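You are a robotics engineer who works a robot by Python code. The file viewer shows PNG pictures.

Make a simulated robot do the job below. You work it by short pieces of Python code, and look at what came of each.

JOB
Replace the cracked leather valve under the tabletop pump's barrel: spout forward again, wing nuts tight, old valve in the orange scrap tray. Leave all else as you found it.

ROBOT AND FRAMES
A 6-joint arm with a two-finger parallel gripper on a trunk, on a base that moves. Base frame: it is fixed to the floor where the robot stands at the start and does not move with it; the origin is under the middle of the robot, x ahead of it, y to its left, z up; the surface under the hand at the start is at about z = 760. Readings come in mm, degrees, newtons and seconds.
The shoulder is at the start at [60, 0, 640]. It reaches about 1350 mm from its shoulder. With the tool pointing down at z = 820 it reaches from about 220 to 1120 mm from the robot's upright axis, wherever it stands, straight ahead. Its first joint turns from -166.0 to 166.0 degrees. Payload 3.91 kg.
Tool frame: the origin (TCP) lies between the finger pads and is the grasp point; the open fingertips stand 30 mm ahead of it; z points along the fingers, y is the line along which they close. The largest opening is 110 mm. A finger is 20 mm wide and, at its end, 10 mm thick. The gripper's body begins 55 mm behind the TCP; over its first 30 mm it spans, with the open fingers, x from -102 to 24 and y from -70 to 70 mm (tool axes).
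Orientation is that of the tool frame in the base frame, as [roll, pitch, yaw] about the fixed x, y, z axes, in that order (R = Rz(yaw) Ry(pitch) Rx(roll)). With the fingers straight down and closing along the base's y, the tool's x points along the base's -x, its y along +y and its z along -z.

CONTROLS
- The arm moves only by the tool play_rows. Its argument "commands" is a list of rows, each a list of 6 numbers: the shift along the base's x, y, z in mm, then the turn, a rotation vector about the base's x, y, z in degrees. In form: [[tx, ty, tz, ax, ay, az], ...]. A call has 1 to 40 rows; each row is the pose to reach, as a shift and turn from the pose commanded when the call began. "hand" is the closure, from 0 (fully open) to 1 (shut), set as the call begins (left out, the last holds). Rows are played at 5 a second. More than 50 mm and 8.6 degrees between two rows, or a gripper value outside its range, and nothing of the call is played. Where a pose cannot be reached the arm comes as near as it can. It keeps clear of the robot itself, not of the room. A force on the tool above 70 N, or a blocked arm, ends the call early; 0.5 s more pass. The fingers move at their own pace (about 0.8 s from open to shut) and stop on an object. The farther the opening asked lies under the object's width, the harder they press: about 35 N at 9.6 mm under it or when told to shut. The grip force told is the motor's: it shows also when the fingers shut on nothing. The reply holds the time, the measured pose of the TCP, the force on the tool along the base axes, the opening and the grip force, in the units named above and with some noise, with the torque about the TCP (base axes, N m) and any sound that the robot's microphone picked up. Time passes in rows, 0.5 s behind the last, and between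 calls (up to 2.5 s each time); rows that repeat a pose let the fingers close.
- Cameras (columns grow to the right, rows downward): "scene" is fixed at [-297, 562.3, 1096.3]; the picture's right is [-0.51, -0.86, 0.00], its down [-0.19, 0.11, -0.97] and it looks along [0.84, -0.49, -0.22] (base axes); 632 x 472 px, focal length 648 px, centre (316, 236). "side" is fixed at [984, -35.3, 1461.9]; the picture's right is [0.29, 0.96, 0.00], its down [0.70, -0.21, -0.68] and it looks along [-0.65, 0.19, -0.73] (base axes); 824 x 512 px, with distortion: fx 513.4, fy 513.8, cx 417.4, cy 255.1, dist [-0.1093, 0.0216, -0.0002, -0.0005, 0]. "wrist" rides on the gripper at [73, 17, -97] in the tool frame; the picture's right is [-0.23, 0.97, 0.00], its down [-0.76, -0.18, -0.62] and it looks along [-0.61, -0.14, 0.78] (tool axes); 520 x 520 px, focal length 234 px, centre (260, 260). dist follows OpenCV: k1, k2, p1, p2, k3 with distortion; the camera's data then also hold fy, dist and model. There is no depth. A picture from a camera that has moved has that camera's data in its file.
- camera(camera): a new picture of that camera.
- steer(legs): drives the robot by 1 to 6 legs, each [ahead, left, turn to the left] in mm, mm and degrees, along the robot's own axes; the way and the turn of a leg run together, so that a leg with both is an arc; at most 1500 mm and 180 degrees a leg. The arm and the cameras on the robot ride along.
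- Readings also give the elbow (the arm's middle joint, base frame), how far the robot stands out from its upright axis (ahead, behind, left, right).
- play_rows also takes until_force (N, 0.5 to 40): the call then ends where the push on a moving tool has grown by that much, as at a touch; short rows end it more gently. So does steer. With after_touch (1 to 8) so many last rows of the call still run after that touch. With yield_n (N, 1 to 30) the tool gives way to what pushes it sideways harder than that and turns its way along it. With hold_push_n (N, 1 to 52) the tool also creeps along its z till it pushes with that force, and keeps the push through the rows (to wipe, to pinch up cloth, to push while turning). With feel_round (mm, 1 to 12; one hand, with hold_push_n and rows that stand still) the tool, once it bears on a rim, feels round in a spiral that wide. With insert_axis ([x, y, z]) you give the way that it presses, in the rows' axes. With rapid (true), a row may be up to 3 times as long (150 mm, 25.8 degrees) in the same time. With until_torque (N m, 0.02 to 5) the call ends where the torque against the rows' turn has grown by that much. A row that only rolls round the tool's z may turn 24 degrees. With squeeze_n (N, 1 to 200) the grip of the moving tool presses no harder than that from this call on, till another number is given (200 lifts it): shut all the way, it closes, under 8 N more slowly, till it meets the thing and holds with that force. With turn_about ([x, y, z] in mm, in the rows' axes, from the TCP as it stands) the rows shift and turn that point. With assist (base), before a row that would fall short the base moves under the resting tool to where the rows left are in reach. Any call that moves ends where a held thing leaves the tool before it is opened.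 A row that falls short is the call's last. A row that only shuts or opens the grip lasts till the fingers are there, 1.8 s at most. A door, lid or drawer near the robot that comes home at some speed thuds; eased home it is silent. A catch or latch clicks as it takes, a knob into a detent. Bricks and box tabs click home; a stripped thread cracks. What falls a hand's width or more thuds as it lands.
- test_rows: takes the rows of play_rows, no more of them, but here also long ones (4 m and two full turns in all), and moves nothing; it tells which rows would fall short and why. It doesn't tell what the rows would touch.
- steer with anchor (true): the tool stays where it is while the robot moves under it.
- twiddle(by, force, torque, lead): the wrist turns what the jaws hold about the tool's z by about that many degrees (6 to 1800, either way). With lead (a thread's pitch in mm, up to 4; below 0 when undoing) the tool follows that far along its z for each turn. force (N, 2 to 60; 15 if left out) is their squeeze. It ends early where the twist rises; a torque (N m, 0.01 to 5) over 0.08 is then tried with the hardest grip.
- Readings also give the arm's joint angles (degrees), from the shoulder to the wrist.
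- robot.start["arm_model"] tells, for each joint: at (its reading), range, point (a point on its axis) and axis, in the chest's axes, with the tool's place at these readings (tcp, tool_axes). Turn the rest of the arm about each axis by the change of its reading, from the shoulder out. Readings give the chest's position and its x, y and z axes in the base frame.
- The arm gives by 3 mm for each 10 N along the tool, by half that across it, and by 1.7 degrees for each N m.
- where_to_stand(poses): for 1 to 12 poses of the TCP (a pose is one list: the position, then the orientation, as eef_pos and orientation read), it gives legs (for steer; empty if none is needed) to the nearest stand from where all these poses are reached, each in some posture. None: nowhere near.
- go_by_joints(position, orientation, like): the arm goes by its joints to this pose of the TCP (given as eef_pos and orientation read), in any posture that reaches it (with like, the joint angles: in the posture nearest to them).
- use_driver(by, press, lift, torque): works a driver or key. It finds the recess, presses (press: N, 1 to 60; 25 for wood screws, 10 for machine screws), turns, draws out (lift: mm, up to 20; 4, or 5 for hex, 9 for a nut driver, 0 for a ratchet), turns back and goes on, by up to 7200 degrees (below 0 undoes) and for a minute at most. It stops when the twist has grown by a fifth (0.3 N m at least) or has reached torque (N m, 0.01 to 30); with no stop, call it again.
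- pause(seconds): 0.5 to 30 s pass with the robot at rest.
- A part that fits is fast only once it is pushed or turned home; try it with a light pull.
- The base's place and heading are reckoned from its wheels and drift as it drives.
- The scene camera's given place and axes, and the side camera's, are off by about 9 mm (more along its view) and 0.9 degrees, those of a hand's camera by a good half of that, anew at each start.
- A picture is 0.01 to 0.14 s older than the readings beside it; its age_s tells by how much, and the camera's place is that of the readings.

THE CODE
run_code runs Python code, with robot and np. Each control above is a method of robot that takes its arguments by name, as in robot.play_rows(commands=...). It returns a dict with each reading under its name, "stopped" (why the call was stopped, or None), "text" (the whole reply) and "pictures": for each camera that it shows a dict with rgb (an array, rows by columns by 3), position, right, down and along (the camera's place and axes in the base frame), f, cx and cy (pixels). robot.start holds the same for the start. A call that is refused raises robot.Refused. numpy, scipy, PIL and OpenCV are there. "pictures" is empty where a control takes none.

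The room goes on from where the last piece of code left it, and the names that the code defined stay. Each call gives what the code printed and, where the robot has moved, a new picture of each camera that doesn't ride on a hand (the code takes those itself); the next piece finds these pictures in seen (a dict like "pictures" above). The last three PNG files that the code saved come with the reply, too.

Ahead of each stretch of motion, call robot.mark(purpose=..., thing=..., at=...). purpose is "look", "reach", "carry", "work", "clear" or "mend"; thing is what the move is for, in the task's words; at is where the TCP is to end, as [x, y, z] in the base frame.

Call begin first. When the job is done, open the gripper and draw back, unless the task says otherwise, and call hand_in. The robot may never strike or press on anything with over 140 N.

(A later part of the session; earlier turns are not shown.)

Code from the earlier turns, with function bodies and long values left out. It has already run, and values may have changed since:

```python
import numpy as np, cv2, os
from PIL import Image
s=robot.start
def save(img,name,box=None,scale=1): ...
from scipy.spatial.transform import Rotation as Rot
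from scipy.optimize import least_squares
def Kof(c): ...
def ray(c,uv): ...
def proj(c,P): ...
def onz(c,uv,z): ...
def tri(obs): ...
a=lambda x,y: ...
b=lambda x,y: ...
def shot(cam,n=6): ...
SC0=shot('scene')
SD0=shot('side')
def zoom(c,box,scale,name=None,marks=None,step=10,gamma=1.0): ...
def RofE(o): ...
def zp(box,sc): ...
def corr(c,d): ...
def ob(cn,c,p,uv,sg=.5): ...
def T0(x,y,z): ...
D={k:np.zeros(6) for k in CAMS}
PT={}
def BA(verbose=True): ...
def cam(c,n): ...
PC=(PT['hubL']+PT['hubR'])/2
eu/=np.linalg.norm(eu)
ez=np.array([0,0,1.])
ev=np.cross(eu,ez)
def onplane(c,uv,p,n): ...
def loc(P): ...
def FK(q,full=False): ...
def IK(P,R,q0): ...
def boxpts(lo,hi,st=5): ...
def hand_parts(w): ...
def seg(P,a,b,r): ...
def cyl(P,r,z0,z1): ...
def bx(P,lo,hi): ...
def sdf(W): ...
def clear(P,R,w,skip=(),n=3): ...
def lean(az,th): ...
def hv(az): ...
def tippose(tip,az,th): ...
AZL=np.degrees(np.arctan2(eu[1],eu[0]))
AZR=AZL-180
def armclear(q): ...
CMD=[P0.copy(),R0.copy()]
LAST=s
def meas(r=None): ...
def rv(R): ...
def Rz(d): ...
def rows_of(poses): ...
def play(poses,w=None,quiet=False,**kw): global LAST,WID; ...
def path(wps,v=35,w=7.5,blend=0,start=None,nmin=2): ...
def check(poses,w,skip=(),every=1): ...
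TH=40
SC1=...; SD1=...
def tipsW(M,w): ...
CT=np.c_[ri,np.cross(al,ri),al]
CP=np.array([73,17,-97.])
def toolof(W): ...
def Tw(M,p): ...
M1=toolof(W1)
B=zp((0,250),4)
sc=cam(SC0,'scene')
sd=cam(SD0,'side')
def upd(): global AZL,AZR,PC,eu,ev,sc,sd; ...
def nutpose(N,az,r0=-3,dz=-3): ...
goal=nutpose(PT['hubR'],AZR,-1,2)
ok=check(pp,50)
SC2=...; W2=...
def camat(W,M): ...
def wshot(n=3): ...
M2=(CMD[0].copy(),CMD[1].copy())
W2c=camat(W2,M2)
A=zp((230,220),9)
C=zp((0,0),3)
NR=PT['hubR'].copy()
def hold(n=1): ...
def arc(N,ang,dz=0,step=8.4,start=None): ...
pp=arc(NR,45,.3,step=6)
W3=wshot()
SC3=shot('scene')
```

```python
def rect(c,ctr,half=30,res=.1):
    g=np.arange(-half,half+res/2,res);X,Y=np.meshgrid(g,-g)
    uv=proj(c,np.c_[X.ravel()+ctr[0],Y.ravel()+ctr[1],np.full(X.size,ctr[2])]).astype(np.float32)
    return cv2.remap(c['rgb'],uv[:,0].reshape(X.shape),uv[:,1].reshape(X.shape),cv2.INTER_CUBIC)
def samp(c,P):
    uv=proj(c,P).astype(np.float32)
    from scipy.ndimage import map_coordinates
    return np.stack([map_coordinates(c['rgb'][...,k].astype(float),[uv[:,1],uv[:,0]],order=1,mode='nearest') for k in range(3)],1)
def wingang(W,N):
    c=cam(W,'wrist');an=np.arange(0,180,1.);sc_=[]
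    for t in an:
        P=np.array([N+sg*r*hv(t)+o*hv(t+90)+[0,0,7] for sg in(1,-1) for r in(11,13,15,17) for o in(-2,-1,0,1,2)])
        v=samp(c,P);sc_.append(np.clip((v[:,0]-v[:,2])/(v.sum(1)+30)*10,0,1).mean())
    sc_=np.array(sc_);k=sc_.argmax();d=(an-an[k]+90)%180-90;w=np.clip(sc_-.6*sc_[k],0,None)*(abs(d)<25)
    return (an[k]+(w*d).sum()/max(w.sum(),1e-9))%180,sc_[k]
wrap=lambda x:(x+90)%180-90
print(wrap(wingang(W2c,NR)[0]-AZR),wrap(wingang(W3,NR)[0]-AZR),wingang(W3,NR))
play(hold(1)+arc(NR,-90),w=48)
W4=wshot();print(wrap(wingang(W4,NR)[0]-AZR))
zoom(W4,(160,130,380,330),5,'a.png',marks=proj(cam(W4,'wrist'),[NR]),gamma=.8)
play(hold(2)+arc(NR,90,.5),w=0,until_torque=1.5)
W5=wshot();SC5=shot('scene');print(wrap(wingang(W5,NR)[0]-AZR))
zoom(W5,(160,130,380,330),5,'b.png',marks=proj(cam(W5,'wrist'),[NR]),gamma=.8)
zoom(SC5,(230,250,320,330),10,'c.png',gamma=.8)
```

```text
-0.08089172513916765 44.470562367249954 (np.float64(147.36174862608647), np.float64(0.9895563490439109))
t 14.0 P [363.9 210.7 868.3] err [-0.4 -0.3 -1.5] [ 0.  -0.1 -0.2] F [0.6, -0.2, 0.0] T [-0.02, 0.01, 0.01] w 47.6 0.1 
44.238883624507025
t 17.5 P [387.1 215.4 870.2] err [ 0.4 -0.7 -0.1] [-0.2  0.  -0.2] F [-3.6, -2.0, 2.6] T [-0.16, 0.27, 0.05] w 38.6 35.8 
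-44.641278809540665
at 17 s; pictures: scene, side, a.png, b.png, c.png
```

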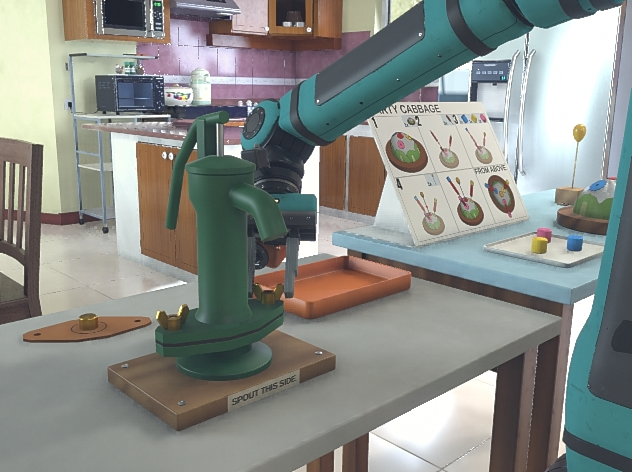

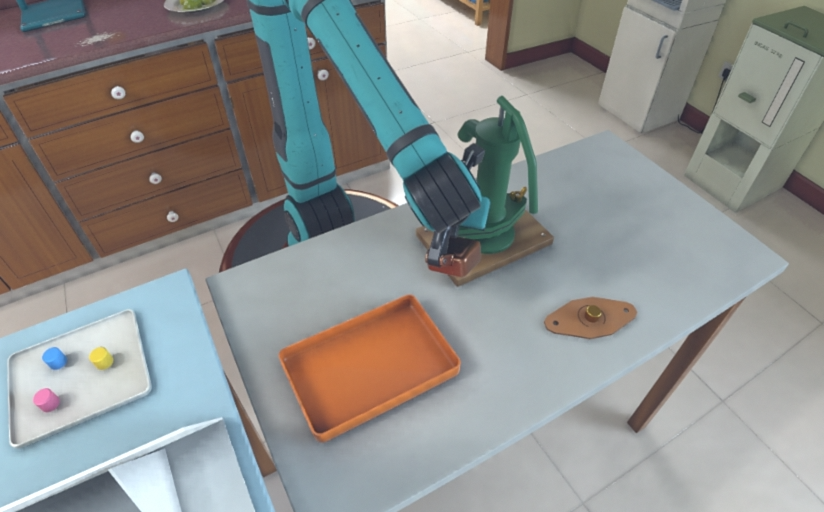

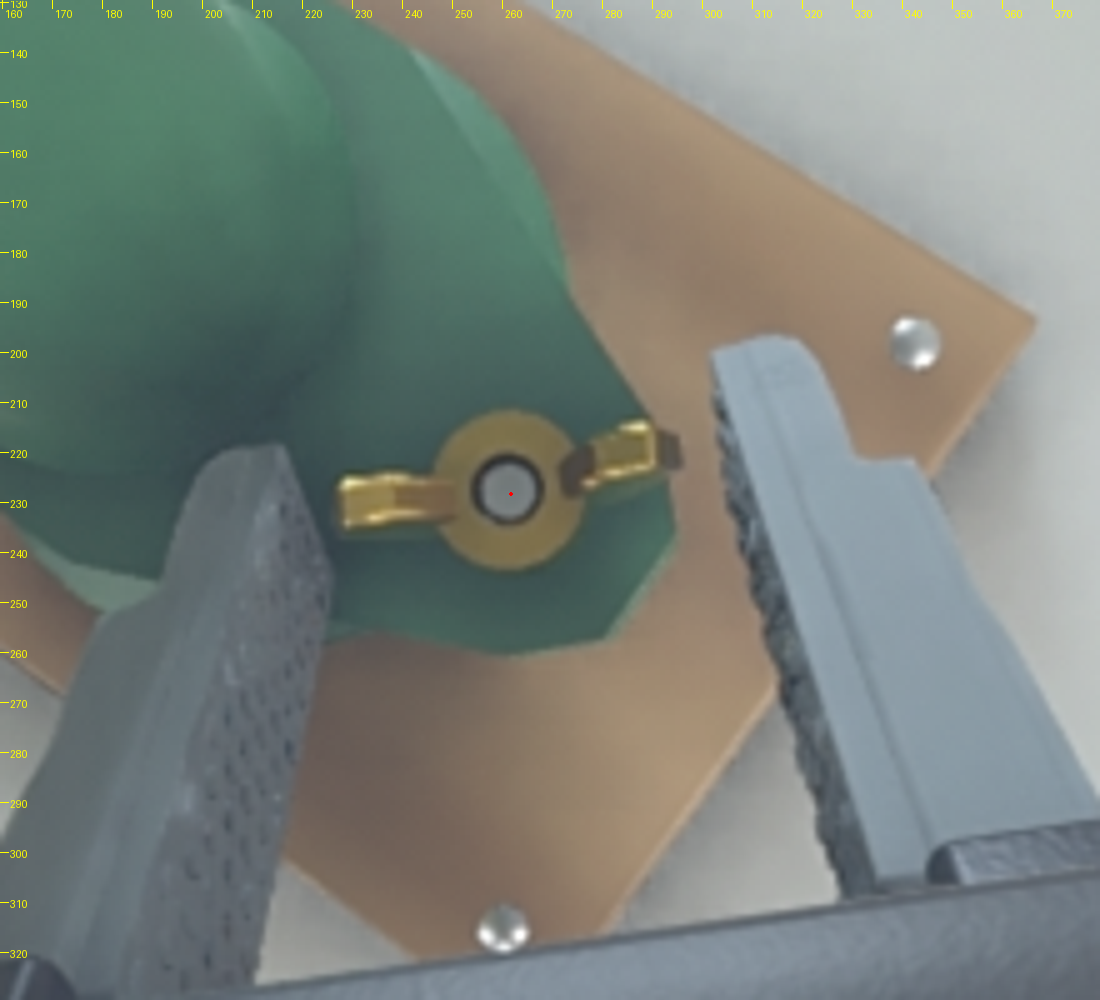

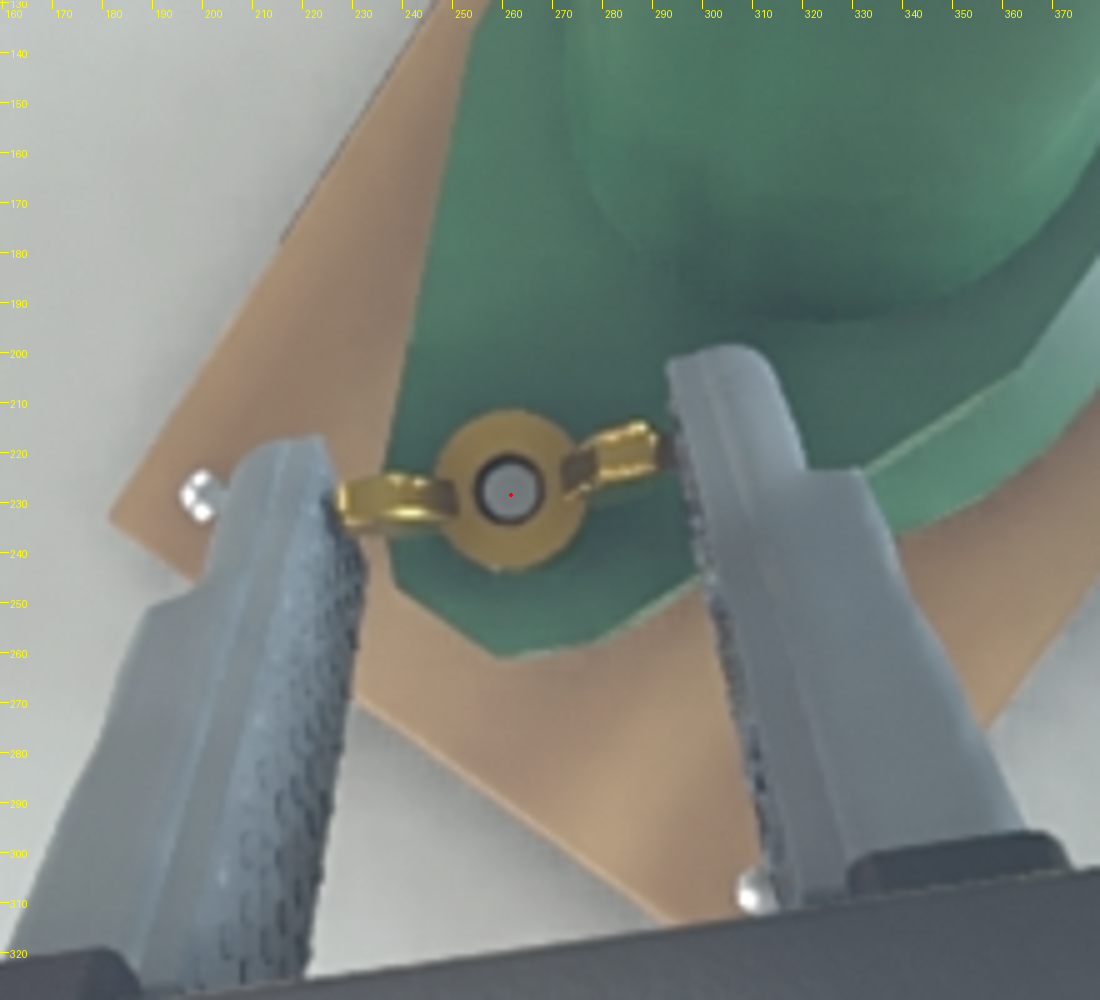

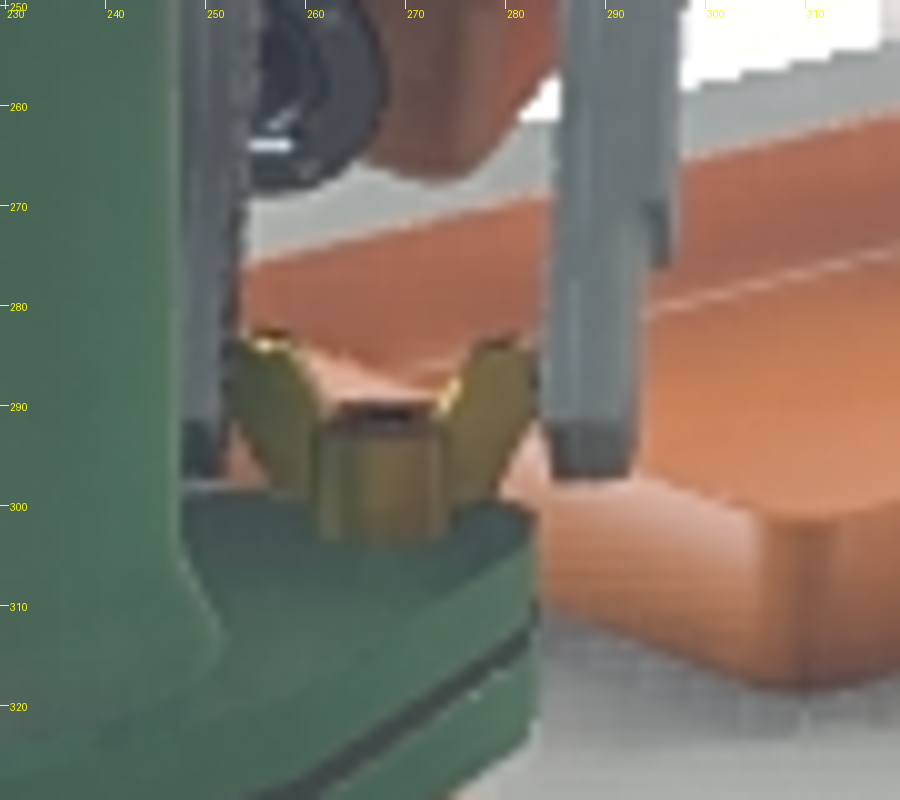

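```python
def stroke(N,az0,h,dz,a0=-45,a1=45,tq=1.5,w=48,tail=0):
    # open and swing back to a0 at nut height h, then grip and turn to a1
    azn=np.degrees(np.arctan2(-CMD[1][1,2],-CMD[1][0,2]));back=(az0+a0-azn+180)%360-180
    g=nutpose(N,az0+a0,-3,-4+h);pp=arc(N,back);dP=g[0]-pp[-1][0];dR=Rot.from_matrix(g[1]@pp[-1][1].T).as_rotvec();n=len(pp)
    pp=[(P+dP*(i+1)/n,Rot.from_rotvec(dR*(i+1)/n).as_matrix()@R) for i,(P,R) in enumerate(pp)]
    r=play(hold(1)+pp,w=w,quiet=True)
    if r['stopped']: return None
    Wa=wshot(1);wa=wrap(wingang(Wa,N+[0,0,h])[0]-az0-a0)
    if min(abs(wa),90-abs(wa))>15: print('wing angle off',wa);globals()['WL']=Wa;return None
    pp=arc(N,a1-a0,dz)
    r=play(hold(2)+pp+pp[-1:]*tail,w=0,until_torque=tq,quiet=True)
    Wb=wshot(1);wb=wrap(wingang(Wb,N+[0,0,h])[0]-az0-a1);globals()['WL']=Wb
    F=np.array(r['contact_force']);tz=r['wrist_torque'][2]-np.cross(N-CMD[0],F)[2]
    print('t',r['time'],'h',round(h,2),'wing rel',round(wa,1),round(wb,1),'w',r['grip_width'],'F',F,'Tz',round(tz,3),{k:v for k,v in r.items() if k not in s})
    return r
SCS=[SC5]
for h in (.6,1.0):
    r=stroke(NR,AZR,h,1.5)
    if r is None or r['stopped']: break
    SCS.append(shot('scene',4))
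    if r['contact_force'][2]>-1: break
def strip(L,box,sc_,name,gamma=.7):
    ims=[zoom(c,box,sc_,gamma=gamma) for c in L];o=Image.new('RGB',(sum(i.width for i in ims),ims[0].height));x=0
    for i in ims: o.paste(i,(x,0));x+=i.width
    o.save(name)
strip(SCS,(248,272,288,312),12,'a.png')
zoom(WL,(160,130,380,330),5,'b.png',marks=proj(cam(WL,'wrist'),[NR]),gamma=.8)
```

```text
t 25.0 h 0.6 wing rel -1.0 -5.8 w 16.6 F [-0.8 -3.3 -3.3] Tz -52.451 {}
t 32.5 h 1.0 wing rel 84.6 85.7 w 38.4 F [-3.3 -2.6 -0.2] Tz -64.374 {}
at 32 s; pictures: scene, side, a.png, b.png
```

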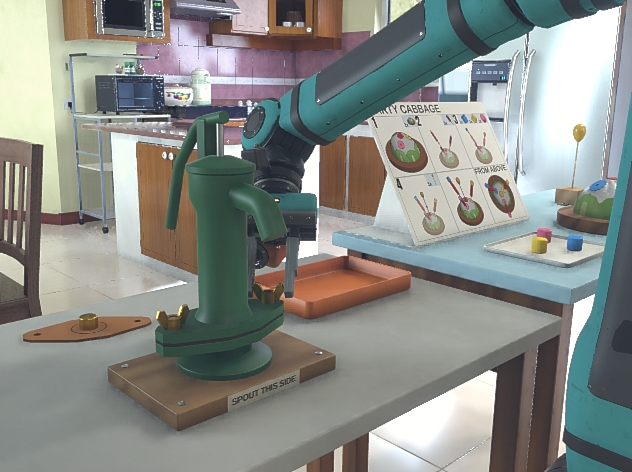

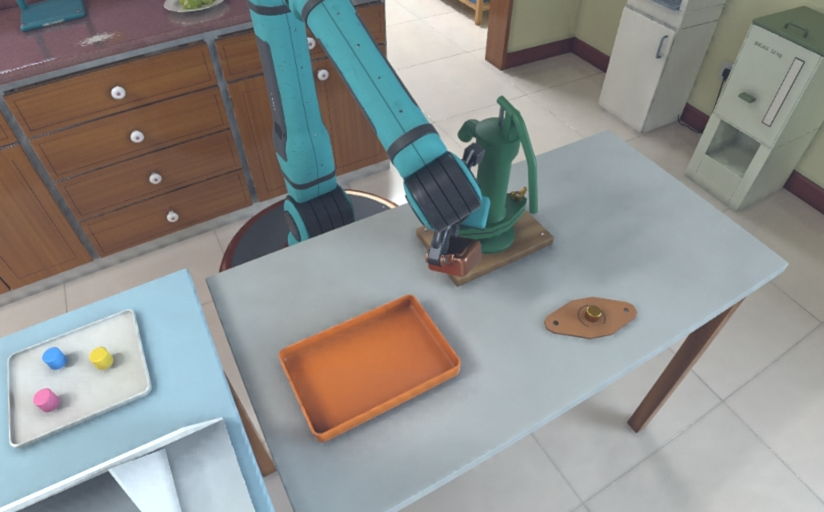

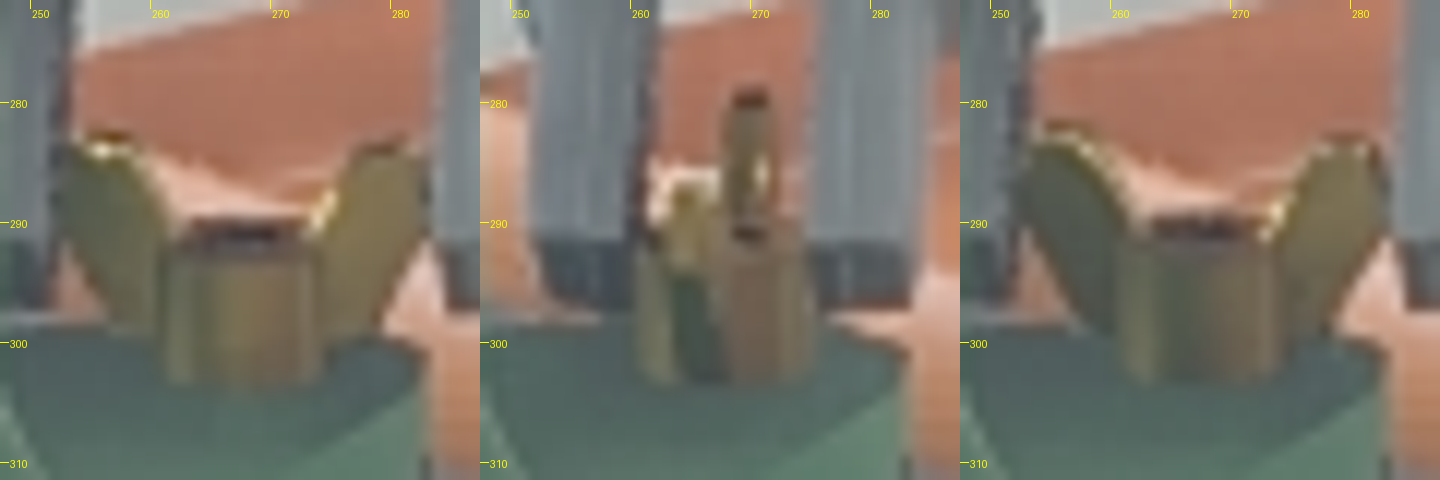

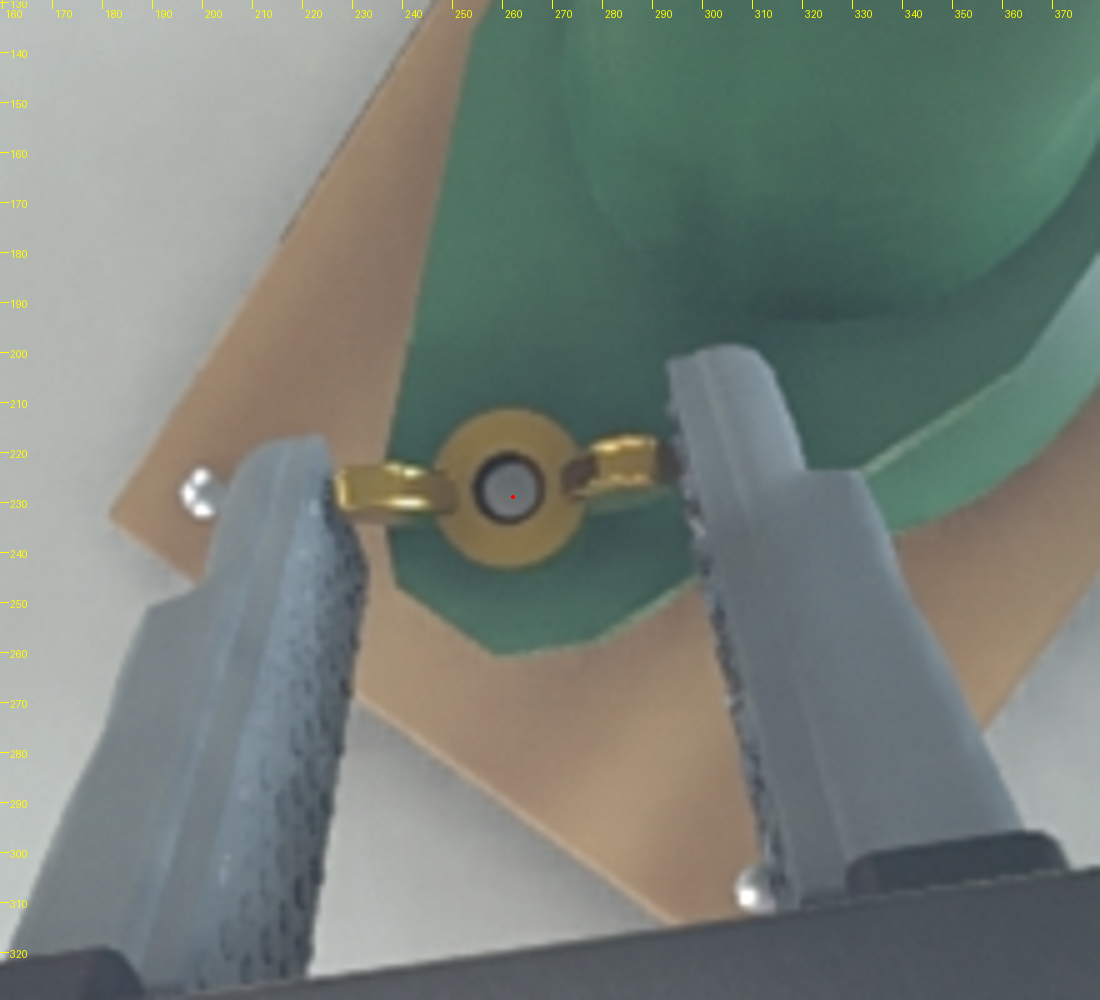

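```python
def stroke(N,az0,h,dz,a0=-45,a1=45,tq=1.5,w=48,tail=0,adapt=True):
    azn=np.degrees(np.arctan2(-CMD[1][1,2],-CMD[1][0,2]))
    if adapt:   # start where the wings are square to the jaws
        wa=wingang(WL,N+[0,0,h])[0]-az0-a0;d=(wa+45)%90-45;a0=a0+float(np.clip(d,-6,6))
    back=(az0+a0-azn+180)%360-180
    g=nutpose(N,az0+a0,-3,-4+h);pp=arc(N,back);dP=g[0]-pp[-1][0];dR=Rot.from_matrix(g[1]@pp[-1][1].T).as_rotvec();n=len(pp)
    pp=[(P+dP*(i+1)/n,Rot.from_rotvec(dR*(i+1)/n).as_matrix()@R) for i,(P,R) in enumerate(pp)]
    r=play(hold(1)+pp,w=w,quiet=True)
    if r['stopped']: return None
    Wa=wshot(1);wa=wrap(wingang(Wa,N+[0,0,h])[0]-az0-a0);globals()['WL']=Wa;globals()['WA']=Wa
    if min(abs(wa),90-abs(wa))>15: print('wing angle off',wa);return None
    pp=arc(N,a1-a0,dz)
    r=play(hold(3 if abs(wa)<45 else 2)+pp+pp[-1:]*tail,w=0,until_torque=tq,quiet=True)
    Wb=wshot(1);wb=wrap(wingang(Wb,N+[0,0,h])[0]-az0-a1);globals()['WL']=Wb
    F=np.array(r['contact_force']);tz=r['wrist_torque'][2]-np.cross(N-CMD[0],F)[2]/1000
    print('t',r['time'],'h',round(h,2),'wing rel',round(wa,1),round(wb,1),'w',r['grip_width'],'F',F,'Tz',round(tz,3),{k:v for k,v in r.items() if k not in s})
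    return r
turnR=311
SCS=[SCS[-1]]
for i in range(4):
    r=stroke(NR,AZR,turnR/360*1.4-.5,2.3)
    if r is None or r['stopped']: break
    turnR+=90
    SCS.append(shot('scene',4))
    if r['contact_force'][2]>-1.2: break
print(turnR)
strip(SCS,(248,268,288,312),8,'a.png')
zoom(WL,(160,130,380,330),5,'b.png',marks=proj(cam(WL,'wrist'),[NR]),gamma=.8)
```

```text
t 41.2 h 0.71 wing rel -1.7 -10.2 w 16.5 F [ 0.9 -4.6 -4.3] Tz -0.026 {}
t 49.2 h 1.06 wing rel 86.2 87.0 w 38.2 F [-3.  -3.2 -5.7] Tz -0.02 {}
t 57.2 h 1.41 wing rel -0.7 -5.8 w 16.6 F [ 1.7 -4.4 -3.2] Tz -0.066 {}
t 65.4 h 1.76 wing rel -89.7 -87.5 w 38.3 F [-4.4 -2.6 -2.9] Tz -0.064 {}
671
at 65 s; pictures: scene, side, a.png, b.png
```

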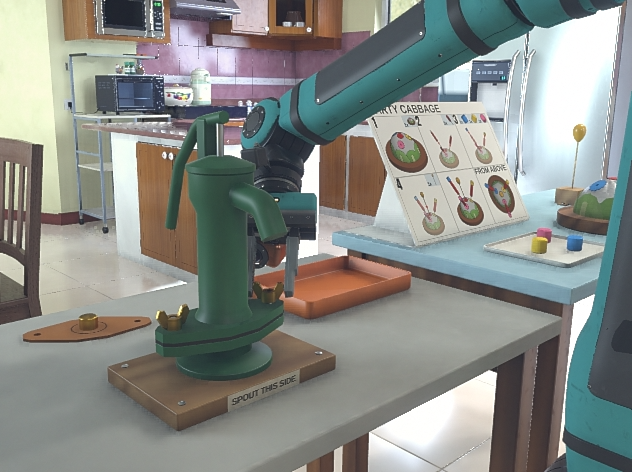

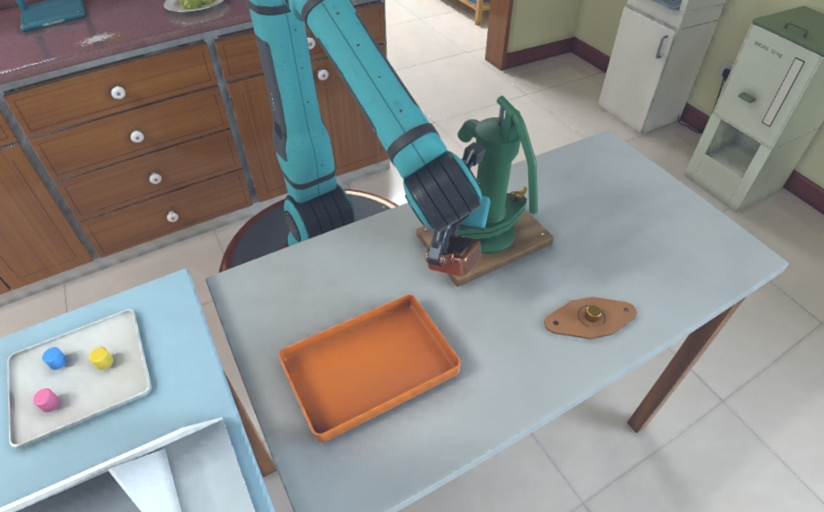

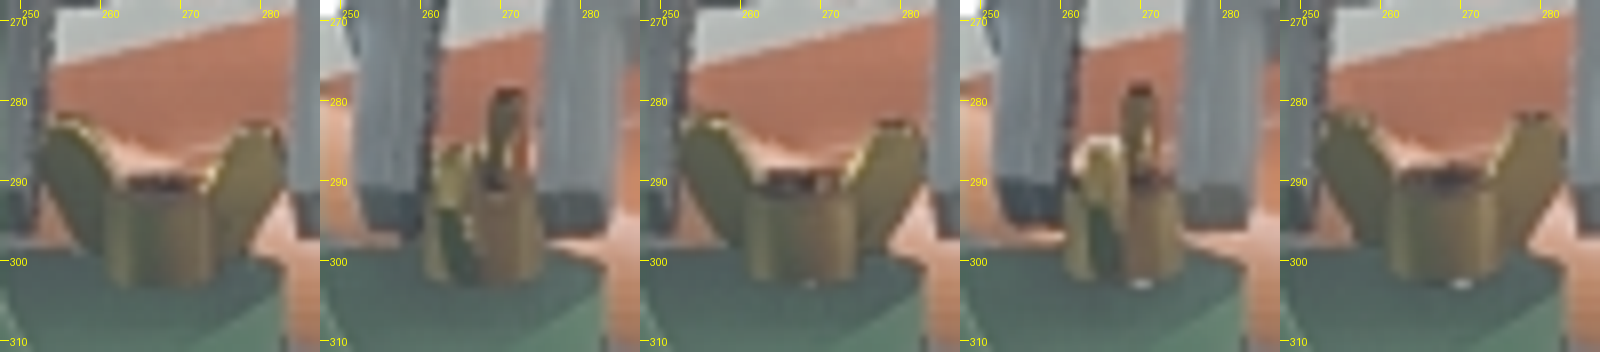

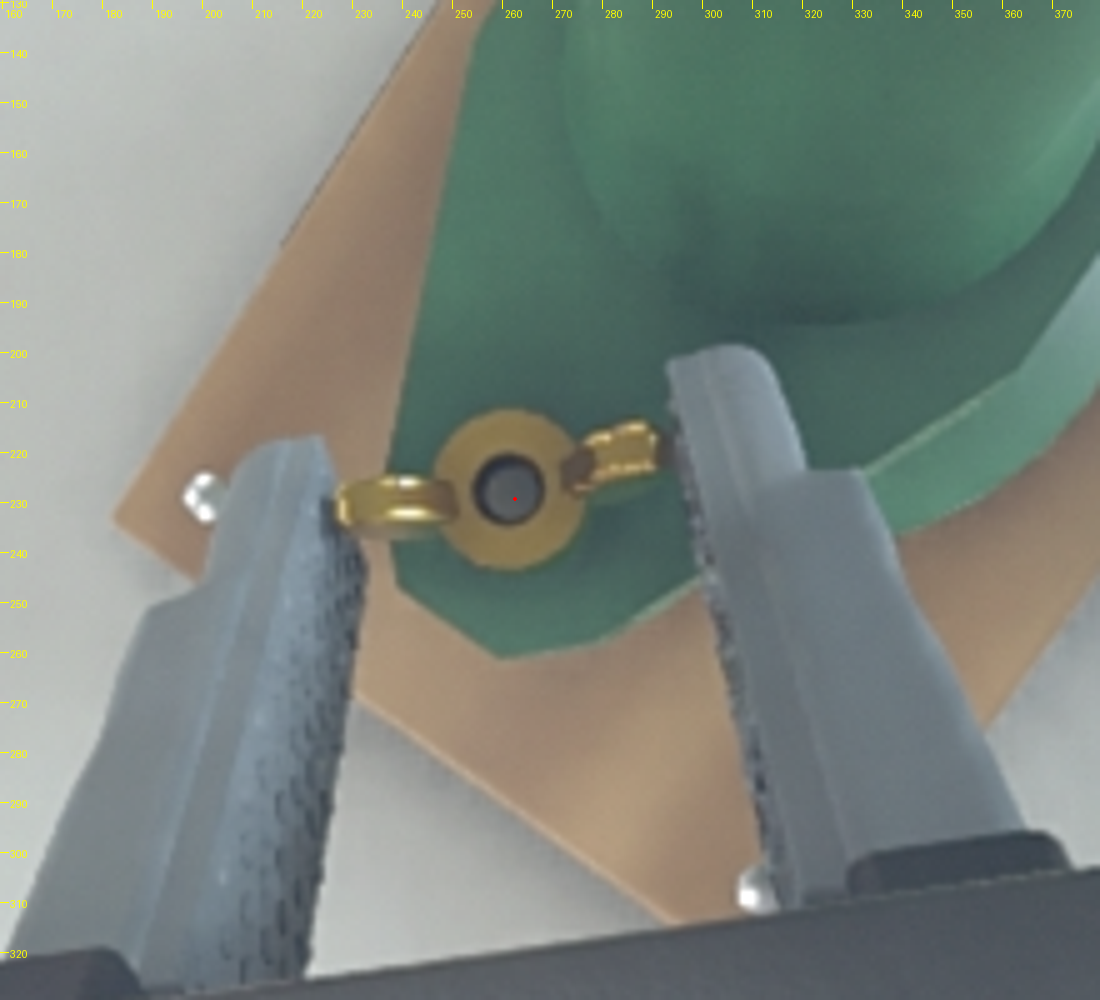

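```python
from scipy.ndimage import map_coordinates, gaussian_filter
def shift_between(a_,b_,box,mask=None,g=.7,x0=(0,0)):
    A_=gaussian_filter(a_['rgb'].astype(float),(g,g,0));B_=gaussian_filter(b_['rgb'].astype(float),(g,g,0))
    Y,X=np.mgrid[box[1]:box[3],box[0]:box[2]]
    if mask is not None: Y=Y[mask];X=X[mask]
    Y=Y.ravel();X=X.ravel();ref=A_[Y,X]
    def f(p): return (np.stack([map_coordinates(B_[...,k],[Y+p[1],X+p[0]],order=1) for k in range(3)],1)*p[2]-ref).ravel()
    r=least_squares(f,[x0[0]+.01,x0[1]+.01,1],loss='soft_l1',f_scale=5,diff_step=None);return r.x
with np.printoptions(precision=2):
    for c in (SCS[0],SCS[2],SCS[4]):
        print(shift_between(SC5,c,(263,286,272,294),x0=(0,-.5)),shift_between(SC5,c,(259,300,277,307),x0=(0,-.5)),shift_between(SC5,c,(254,279,282,293),x0=(0,-.5)))
    print(proj(sc,[NR,NR+[0,0,10]]))
strip([SC0,SC5,SCS[4]],(248,272,288,312),12,'a.png')
```

```text
[-0.38 -0.37  1.04] [ 0.16 -0.61  1.03] [ 0.15 -0.36  1.02]
[-0.92 -0.77  1.08] [ 0.31 -0.83  1.03] [ 0.08 -0.9   1.02]
[-0.92 -1.07  1.12] [ 0.49 -0.6   1.  ] [ 0.11 -1.3   1.03]
[[267.77 291.92]
 [267.73 284.01]]
at 65 s; pictures: a.png
```

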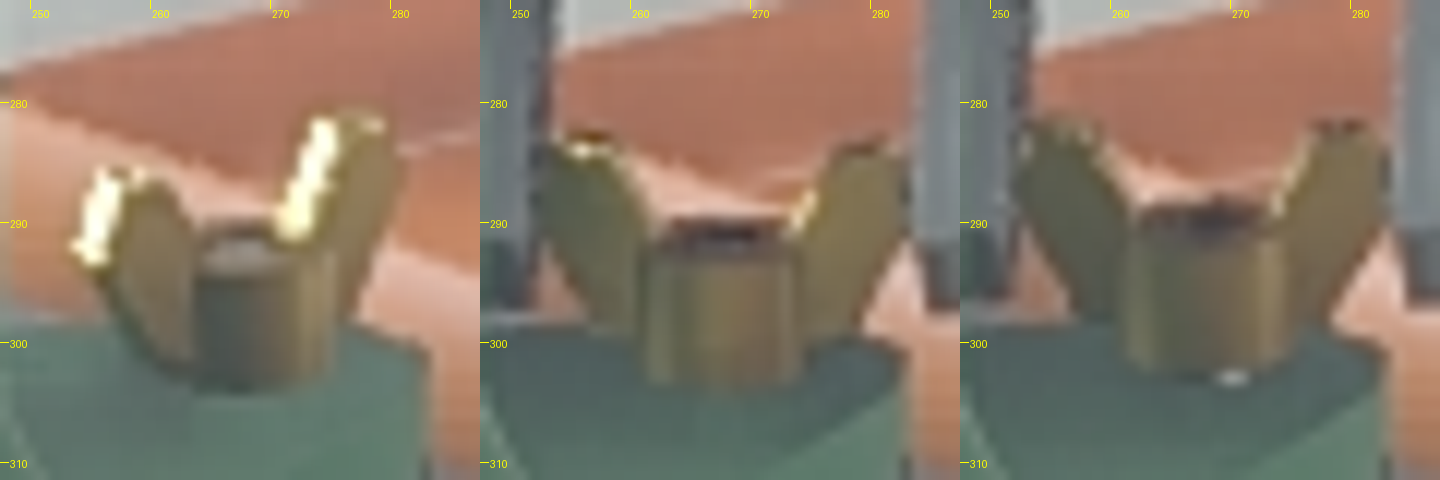

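```python
def spinpose(N,az0,phi,h,psi=0,k=1.):
    C_=N+k*((17.5*np.cos(np.radians(phi)))*hv(az0)+19*np.sin(np.radians(phi))*hv(az0+90))+1*hv(az0)
    R=lean(az0+psi,TH);apex=C_+1.5*hv(az0+psi)+[0,0,h+.5]
    return apex+10*R[:,0]-30*R[:,2],R
prof=np.array([(5,0),(13,10),(17,10),(19.4,6),(13,-10),(8,-12)],float)
wp=np.array([(*(p+(q-p)*t),y) for p,q in zip(prof,prof[1:]) for t in np.linspace(0,1,10) for y in(-2.7,2.7)])
def blocked(P,R,N,az0,phi):
    out=[]
    for d in np.arange(-120,121,2):
        t=az0+phi+d;W=N+np.outer(wp[:,0],hv(t))+np.outer(wp[:,2],hv(t+90))+np.outer(wp[:,1],ez)
        if bx((W-P)@R,(-10,-10,-30),(10,10,30)).min()<0: out.append(d)
    return (min(out),max(out),max(out)-min(out)) if out else None
for phi in range(0,360,30):
    P,R=spinpose(NR,AZR,phi,0)
    print(phi,blocked(P,R,NR,AZR,phi),blocked(*spinpose(NR,AZR,phi,-1.5,k=.85),NR,AZR,phi),blocked(*spinpose(NR,AZR,phi,3),NR,AZR,phi),clear(P,R,0,n=2))
for phi,psi in zip([47,57,75,97,122,150,180],[45,39,31,23,15,7,0]):
    P,R=spinpose(NR,AZR,phi,0,psi);print(phi,psi,blocked(P,R,NR,AZR,phi),clear(P,R,0,n=2))
```

```text
0 (np.int64(-60), np.int64(60), np.int64(120)) (np.int64(-66), np.int64(66), np.int64(132)) (np.int64(-48), np.int64(48), np.int64(96)) [(15.6, 'fingers', 'flange'), (28.4, 'fingers', 'base')]
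30 (np.int64(-46), np.int64(46), np.int64(92)) (np.int64(-56), np.int64(60), np.int64(116)) (np.int64(-44), np.int64(32), np.int64(76)) [(15.2, 'fingers', 'flange'), (28.1, 'fingers', 'base')]
60 (np.int64(-46), np.int64(42), np.int64(88)) (np.int64(-54), np.int64(54), np.int64(108)) (np.int64(-46), np.int64(26), np.int64(72)) [(15.0, 'fingers', 'flange'), (28.0, 'fingers', 'base')]
90 (np.int64(-60), np.int64(52), np.int64(112)) (np.int64(-72), np.int64(64), np.int64(136)) (np.int64(-48), np.int64(34), np.int64(82)) [(15.0, 'fingers', 'flange'), (25.4, 'fingers', 'barrel')]
120 (np.int64(-48), np.int64(46), np.int64(94)) (np.int64(-60), np.int64(54), np.int64(114)) (np.int64(-38), np.int64(44), np.int64(82)) [(15.0, 'fingers', 'flange'), (16.3, 'fingers', 'barrel')]
150 (np.int64(-52), np.int64(48), np.int64(100)) (np.int64(-66), np.int64(62), np.int64(128)) (np.int64(-44), np.int64(46), np.int64(90)) [(9.4, 'fingers', 'barrel'), (15.0, 'fingers', 'flange')]
180 (np.int64(-62), np.int64(62), np.int64(124)) (np.int64(-72), np.int64(72), np.int64(144)) (np.int64(-56), np.int64(56), np.int64(112)) [(7.1, 'fingers', 'barrel'), (15.0, 'fingers', 'flange')]
210 (np.int64(-48), np.int64(52), np.int64(100)) (np.int64(-62), np.int64(66), np.int64(128)) (np.int64(-46), np.int64(44), np.int64(90)) [(9.4, 'fingers', 'barrel'), (15.0, 'fingers', 'flange')]
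240 (np.int64(-46), np.int64(48), np.int64(94)) (np.int64(-54), np.int64(60), np.int64(114)) (np.int64(-44), np.int64(38), np.int64(82)) [(15.0, 'fingers', 'flange'), (16.3, 'fingers', 'barrel')]
270 (np.int64(-52), np.int64(60), np.int64(112)) (np.int64(-64), np.int64(72), np.int64(136)) (np.int64(-34), np.int64(48), np.int64(82)) [(15.0, 'fingers', 'flange'), (25.3, 'fingers', 'barrel')]
300 (np.int64(-42), np.int64(46), np.int64(88)) (np.int64(-54), np.int64(54), np.int64(108)) (np.int64(-26), np.int64(46), np.int64(72)) [(15.0, 'fingers', 'flange'), (28.0, 'fingers', 'base')]
330 (np.int64(-46), np.int64(46), np.int64(92)) (np.int64(-60), np.int64(56), np.int64(116)) (np.int64(-32), np.int64(44), np.int64(76)) [(15.2, 'fingers', 'flange'), (28.1, 'fingers', 'base')]
47 45 (np.int64(-58), np.int64(58), np.int64(116)) [(15.0, 'fingers', 'flange'), (28.0, 'fingers', 'base')]
57 39 (np.int64(-50), np.int64(50), np.int64(100)) [(15.0, 'fingers', 'flange'), (28.0, 'fingers', 'base')]
75 31 (np.int64(-42), np.int64(40), np.int64(82)) [(15.0, 'fingers', 'flange'), (28.0, 'fingers', 'base')]
97 23 (np.int64(-56), np.int64(42), np.int64(98)) [(15.0, 'fingers', 'flange'), (24.8, 'fingers', 'barrel')]
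122 15 (np.int64(-52), np.int64(52), np.int64(104)) [(15.0, 'fingers', 'flange'), (17.6, 'fingers', 'barrel')]
150 7 (np.int64(-50), np.int64(46), np.int64(96)) [(10.2, 'fingers', 'barrel'), (15.0, 'fingers', 'flange')]
180 0 (np.int64(-62), np.int64(62), np.int64(124)) [(7.1, 'fingers', 'barrel'), (15.0, 'fingers', 'flange')]
at 65 s; pictures: none, as the robot has not moved
```

```python
hR=2.0
robot.mark(purpose='work',thing='right wing nut',at=spinpose(NR,AZR,360,hR+1)[0].tolist())
play(hold(1)+path([spinpose(NR,AZR,47,hR,45)],v=12),w=44)
ph=[47,47,57,75,97,122,150,180]+list(range(210,391,30))+[410,420];ps=[45,45,39,31,23,15,7,0]+[0]*20
pp=[spinpose(NR,AZR,f,hR+1.1*(f-47)/360,p) for f,p in zip(ph,ps)]
play(pp,w=0)
W6=wshot();SC6=shot('scene');print(wrap(wingang(W6,NR+[0,0,3])[0]-AZR))
zoom(W6,(160,100,380,330),5,'b.png',marks=proj(cam(W6,'wrist'),[NR+[0,0,3]]),gamma=.8)
strip([SC0,SCS[4],SC6],(248,268,288,312),12,'a.png')
```

```text
t 67.7 P [400.4 208.3 880.3] err [-0.1  0.  -2.1] [ 0.2  0.1 -0.2] F [0.3, 0.0, -0.3] T [0.02, -0.02, 0.0] w 44.4 0.0 
t 71.9 P [381.3 207.4 883.2] err [-12.8   1.3  -0.4] [0.5 2.8 1.4] F [-54.5, 10.1, 11.6] T [0.23, 1.4, 0.78] w 0.1 25.7 
77.10881374116343
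at 72 s; pictures: scene, side, b.png, a.png
```

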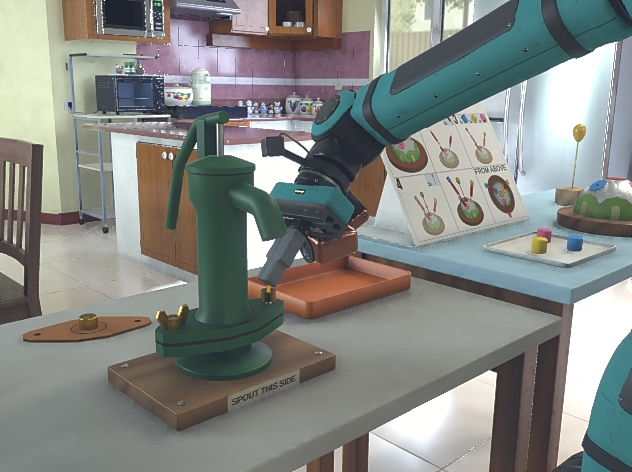

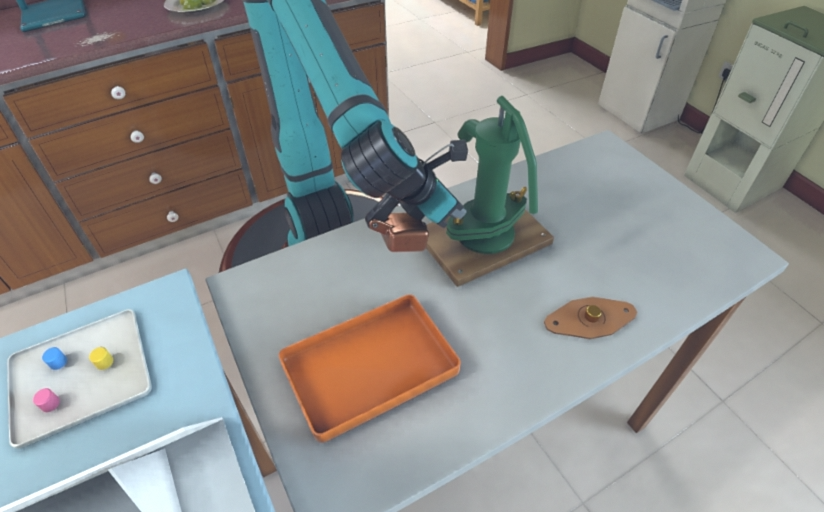

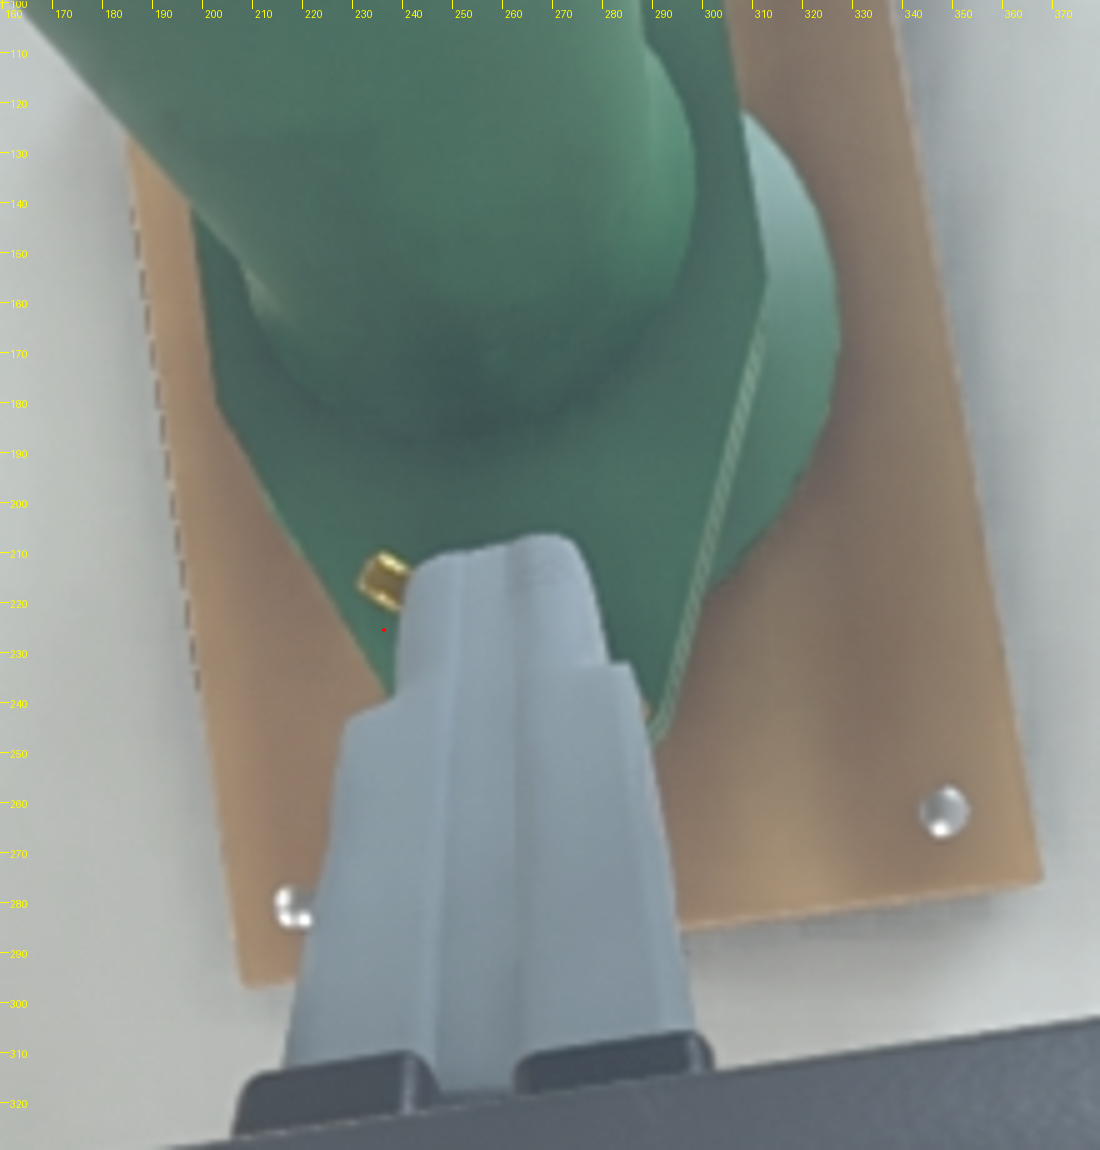

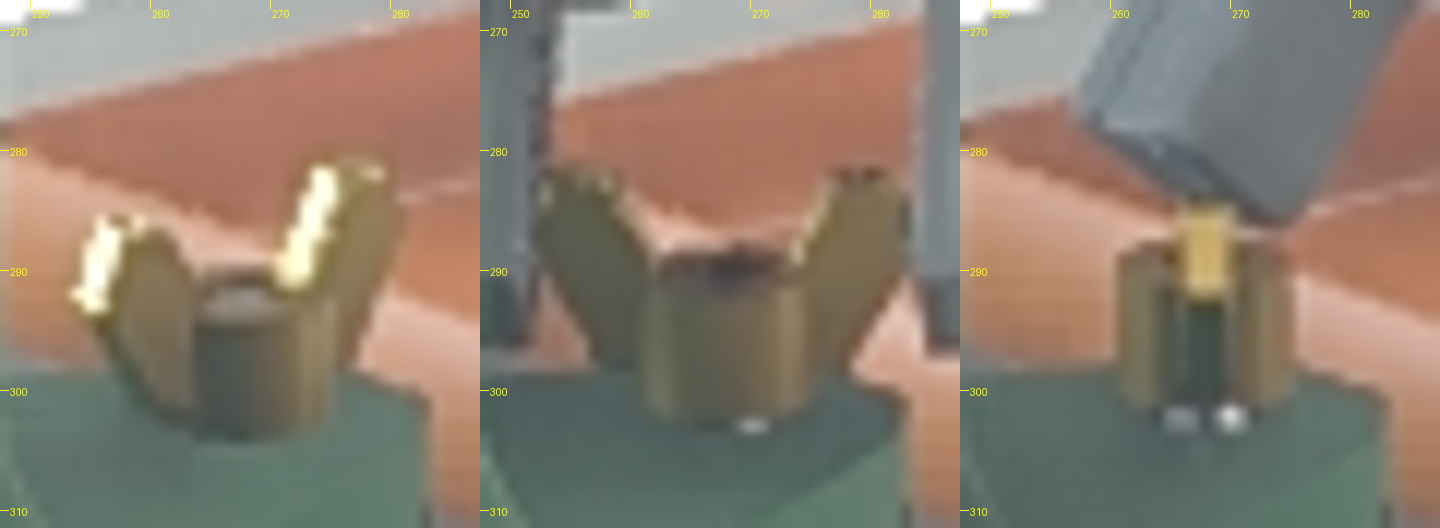

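```python
hR=3.3
g=spinpose(NR,AZR,-25,hR+3,0,1.25)
robot.mark(purpose='mend',thing='right wing nut',at=g[0].tolist())
play([spinpose(NR,AZR,35,hR+1),spinpose(NR,AZR,5,hR+2,0,1.1),g])
W7=wshot();SC7=shot('scene');print(wrap(wingang(W7,NR+[0,0,3])[0]-AZR))
zoom(W7,(160,100,380,330),5,'b.png',marks=proj(cam(W7,'wrist'),[NR+[0,0,3.3]]),gamma=.8)
strip([SC0,SC6,SC7],(248,268,288,312),12,'a.png')
# map of the contact normal's radial part over the apex position
ol=np.array([p+(q-p)*t for p,q in zip(prof,prof[1:]) for t in np.linspace(0,1,150)])
def alpha_star(ax_,ay_,z1,th=40):
    m=ol[:,1]>z1;r=ol[m,0];z=ol[m,1]-z1;rho=np.hypot(r,2.7);off=np.arctan2(2.7,r)
    x0=ax_-z/np.tan(np.radians(th));x1=ax_+z*np.tan(np.radians(th));y0=ay_-10+0*z;y1=ay_+10+0*z
    c=np.arctan2(ay_,ax_-1);best=-9
    with np.errstate(invalid='ignore'):
        for sg in(1,-1):
            for x in(x0,x1):
                y=sg*np.sqrt(rho**2-x**2);k=(y>=y0)&(y<=y1)
                if k.any(): best=max(best,(((np.arctan2(y,x)-c+np.pi)%(2*np.pi)-np.pi)+off)[k].max())
            for y in(y0,y1):
                x=sg*np.sqrt(rho**2-y**2);k=(x>=x0)&(x<=x1)
                if k.any(): best=max(best,(((np.arctan2(y,x)-c+np.pi)%(2*np.pi)-np.pi)+off)[k].max())
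    return np.nan if best<-8 else best+c
def lockidx(x,y,z1,e=.4):
    a0=alpha_star(x,y,z1)
    if np.isnan(a0): return np.nan
    w=lambda d:(d+np.pi)%(2*np.pi)-np.pi
    g=np.array([w(alpha_star(x+e,y,z1)-alpha_star(x-e,y,z1)),w(alpha_star(x,y+e,z1)-alpha_star(x,y-e,z1)),w(alpha_star(x,y,z1+e)-alpha_star(x,y,z1-e))])
    g/=np.linalg.norm(g)+1e-12;t=a0-np.arctan2(2.7,15)
    return g[0]*np.cos(t)+g[1]*np.sin(t)
G=np.arange(-32,32.1,1.);ims=[]
for z1 in(0.5,3,5):
    Mx=np.array([[lockidx(x,y,z1) for x in G] for y in G[::-1]])
    im=np.zeros(Mx.shape+(3,),np.uint8)+255;v=np.nan_to_num(Mx)
    im[np.isfinite(Mx)]=(0,170,0);im[v>.3]=(220,220,0);im[v>.5]=(255,0,0);im[v<-.3]=(0,220,220);im[v<-.5]=(0,0,255)
    im=np.kron(im,np.ones((8,8,1),np.uint8))
    for k in range(-30,31,10): im[(32+k)*8+4,:]=0;im[:,(32+k)*8+4]=0
    ims.append(im)
Image.fromarray(np.hstack(ims)).save('c.png')
```

```text
t 72.9 P [370.2 203.1 886.3] err [-0.5 13.7 -0.4] [2.3 0.4 0.5] F [-6.5, 49.3, 11.2] T [1.34, -0.05, 0.31] w 0.1 26.3 
13.194804696940253
at 73 s; pictures: scene, side, b.png, a.png, c.png
```

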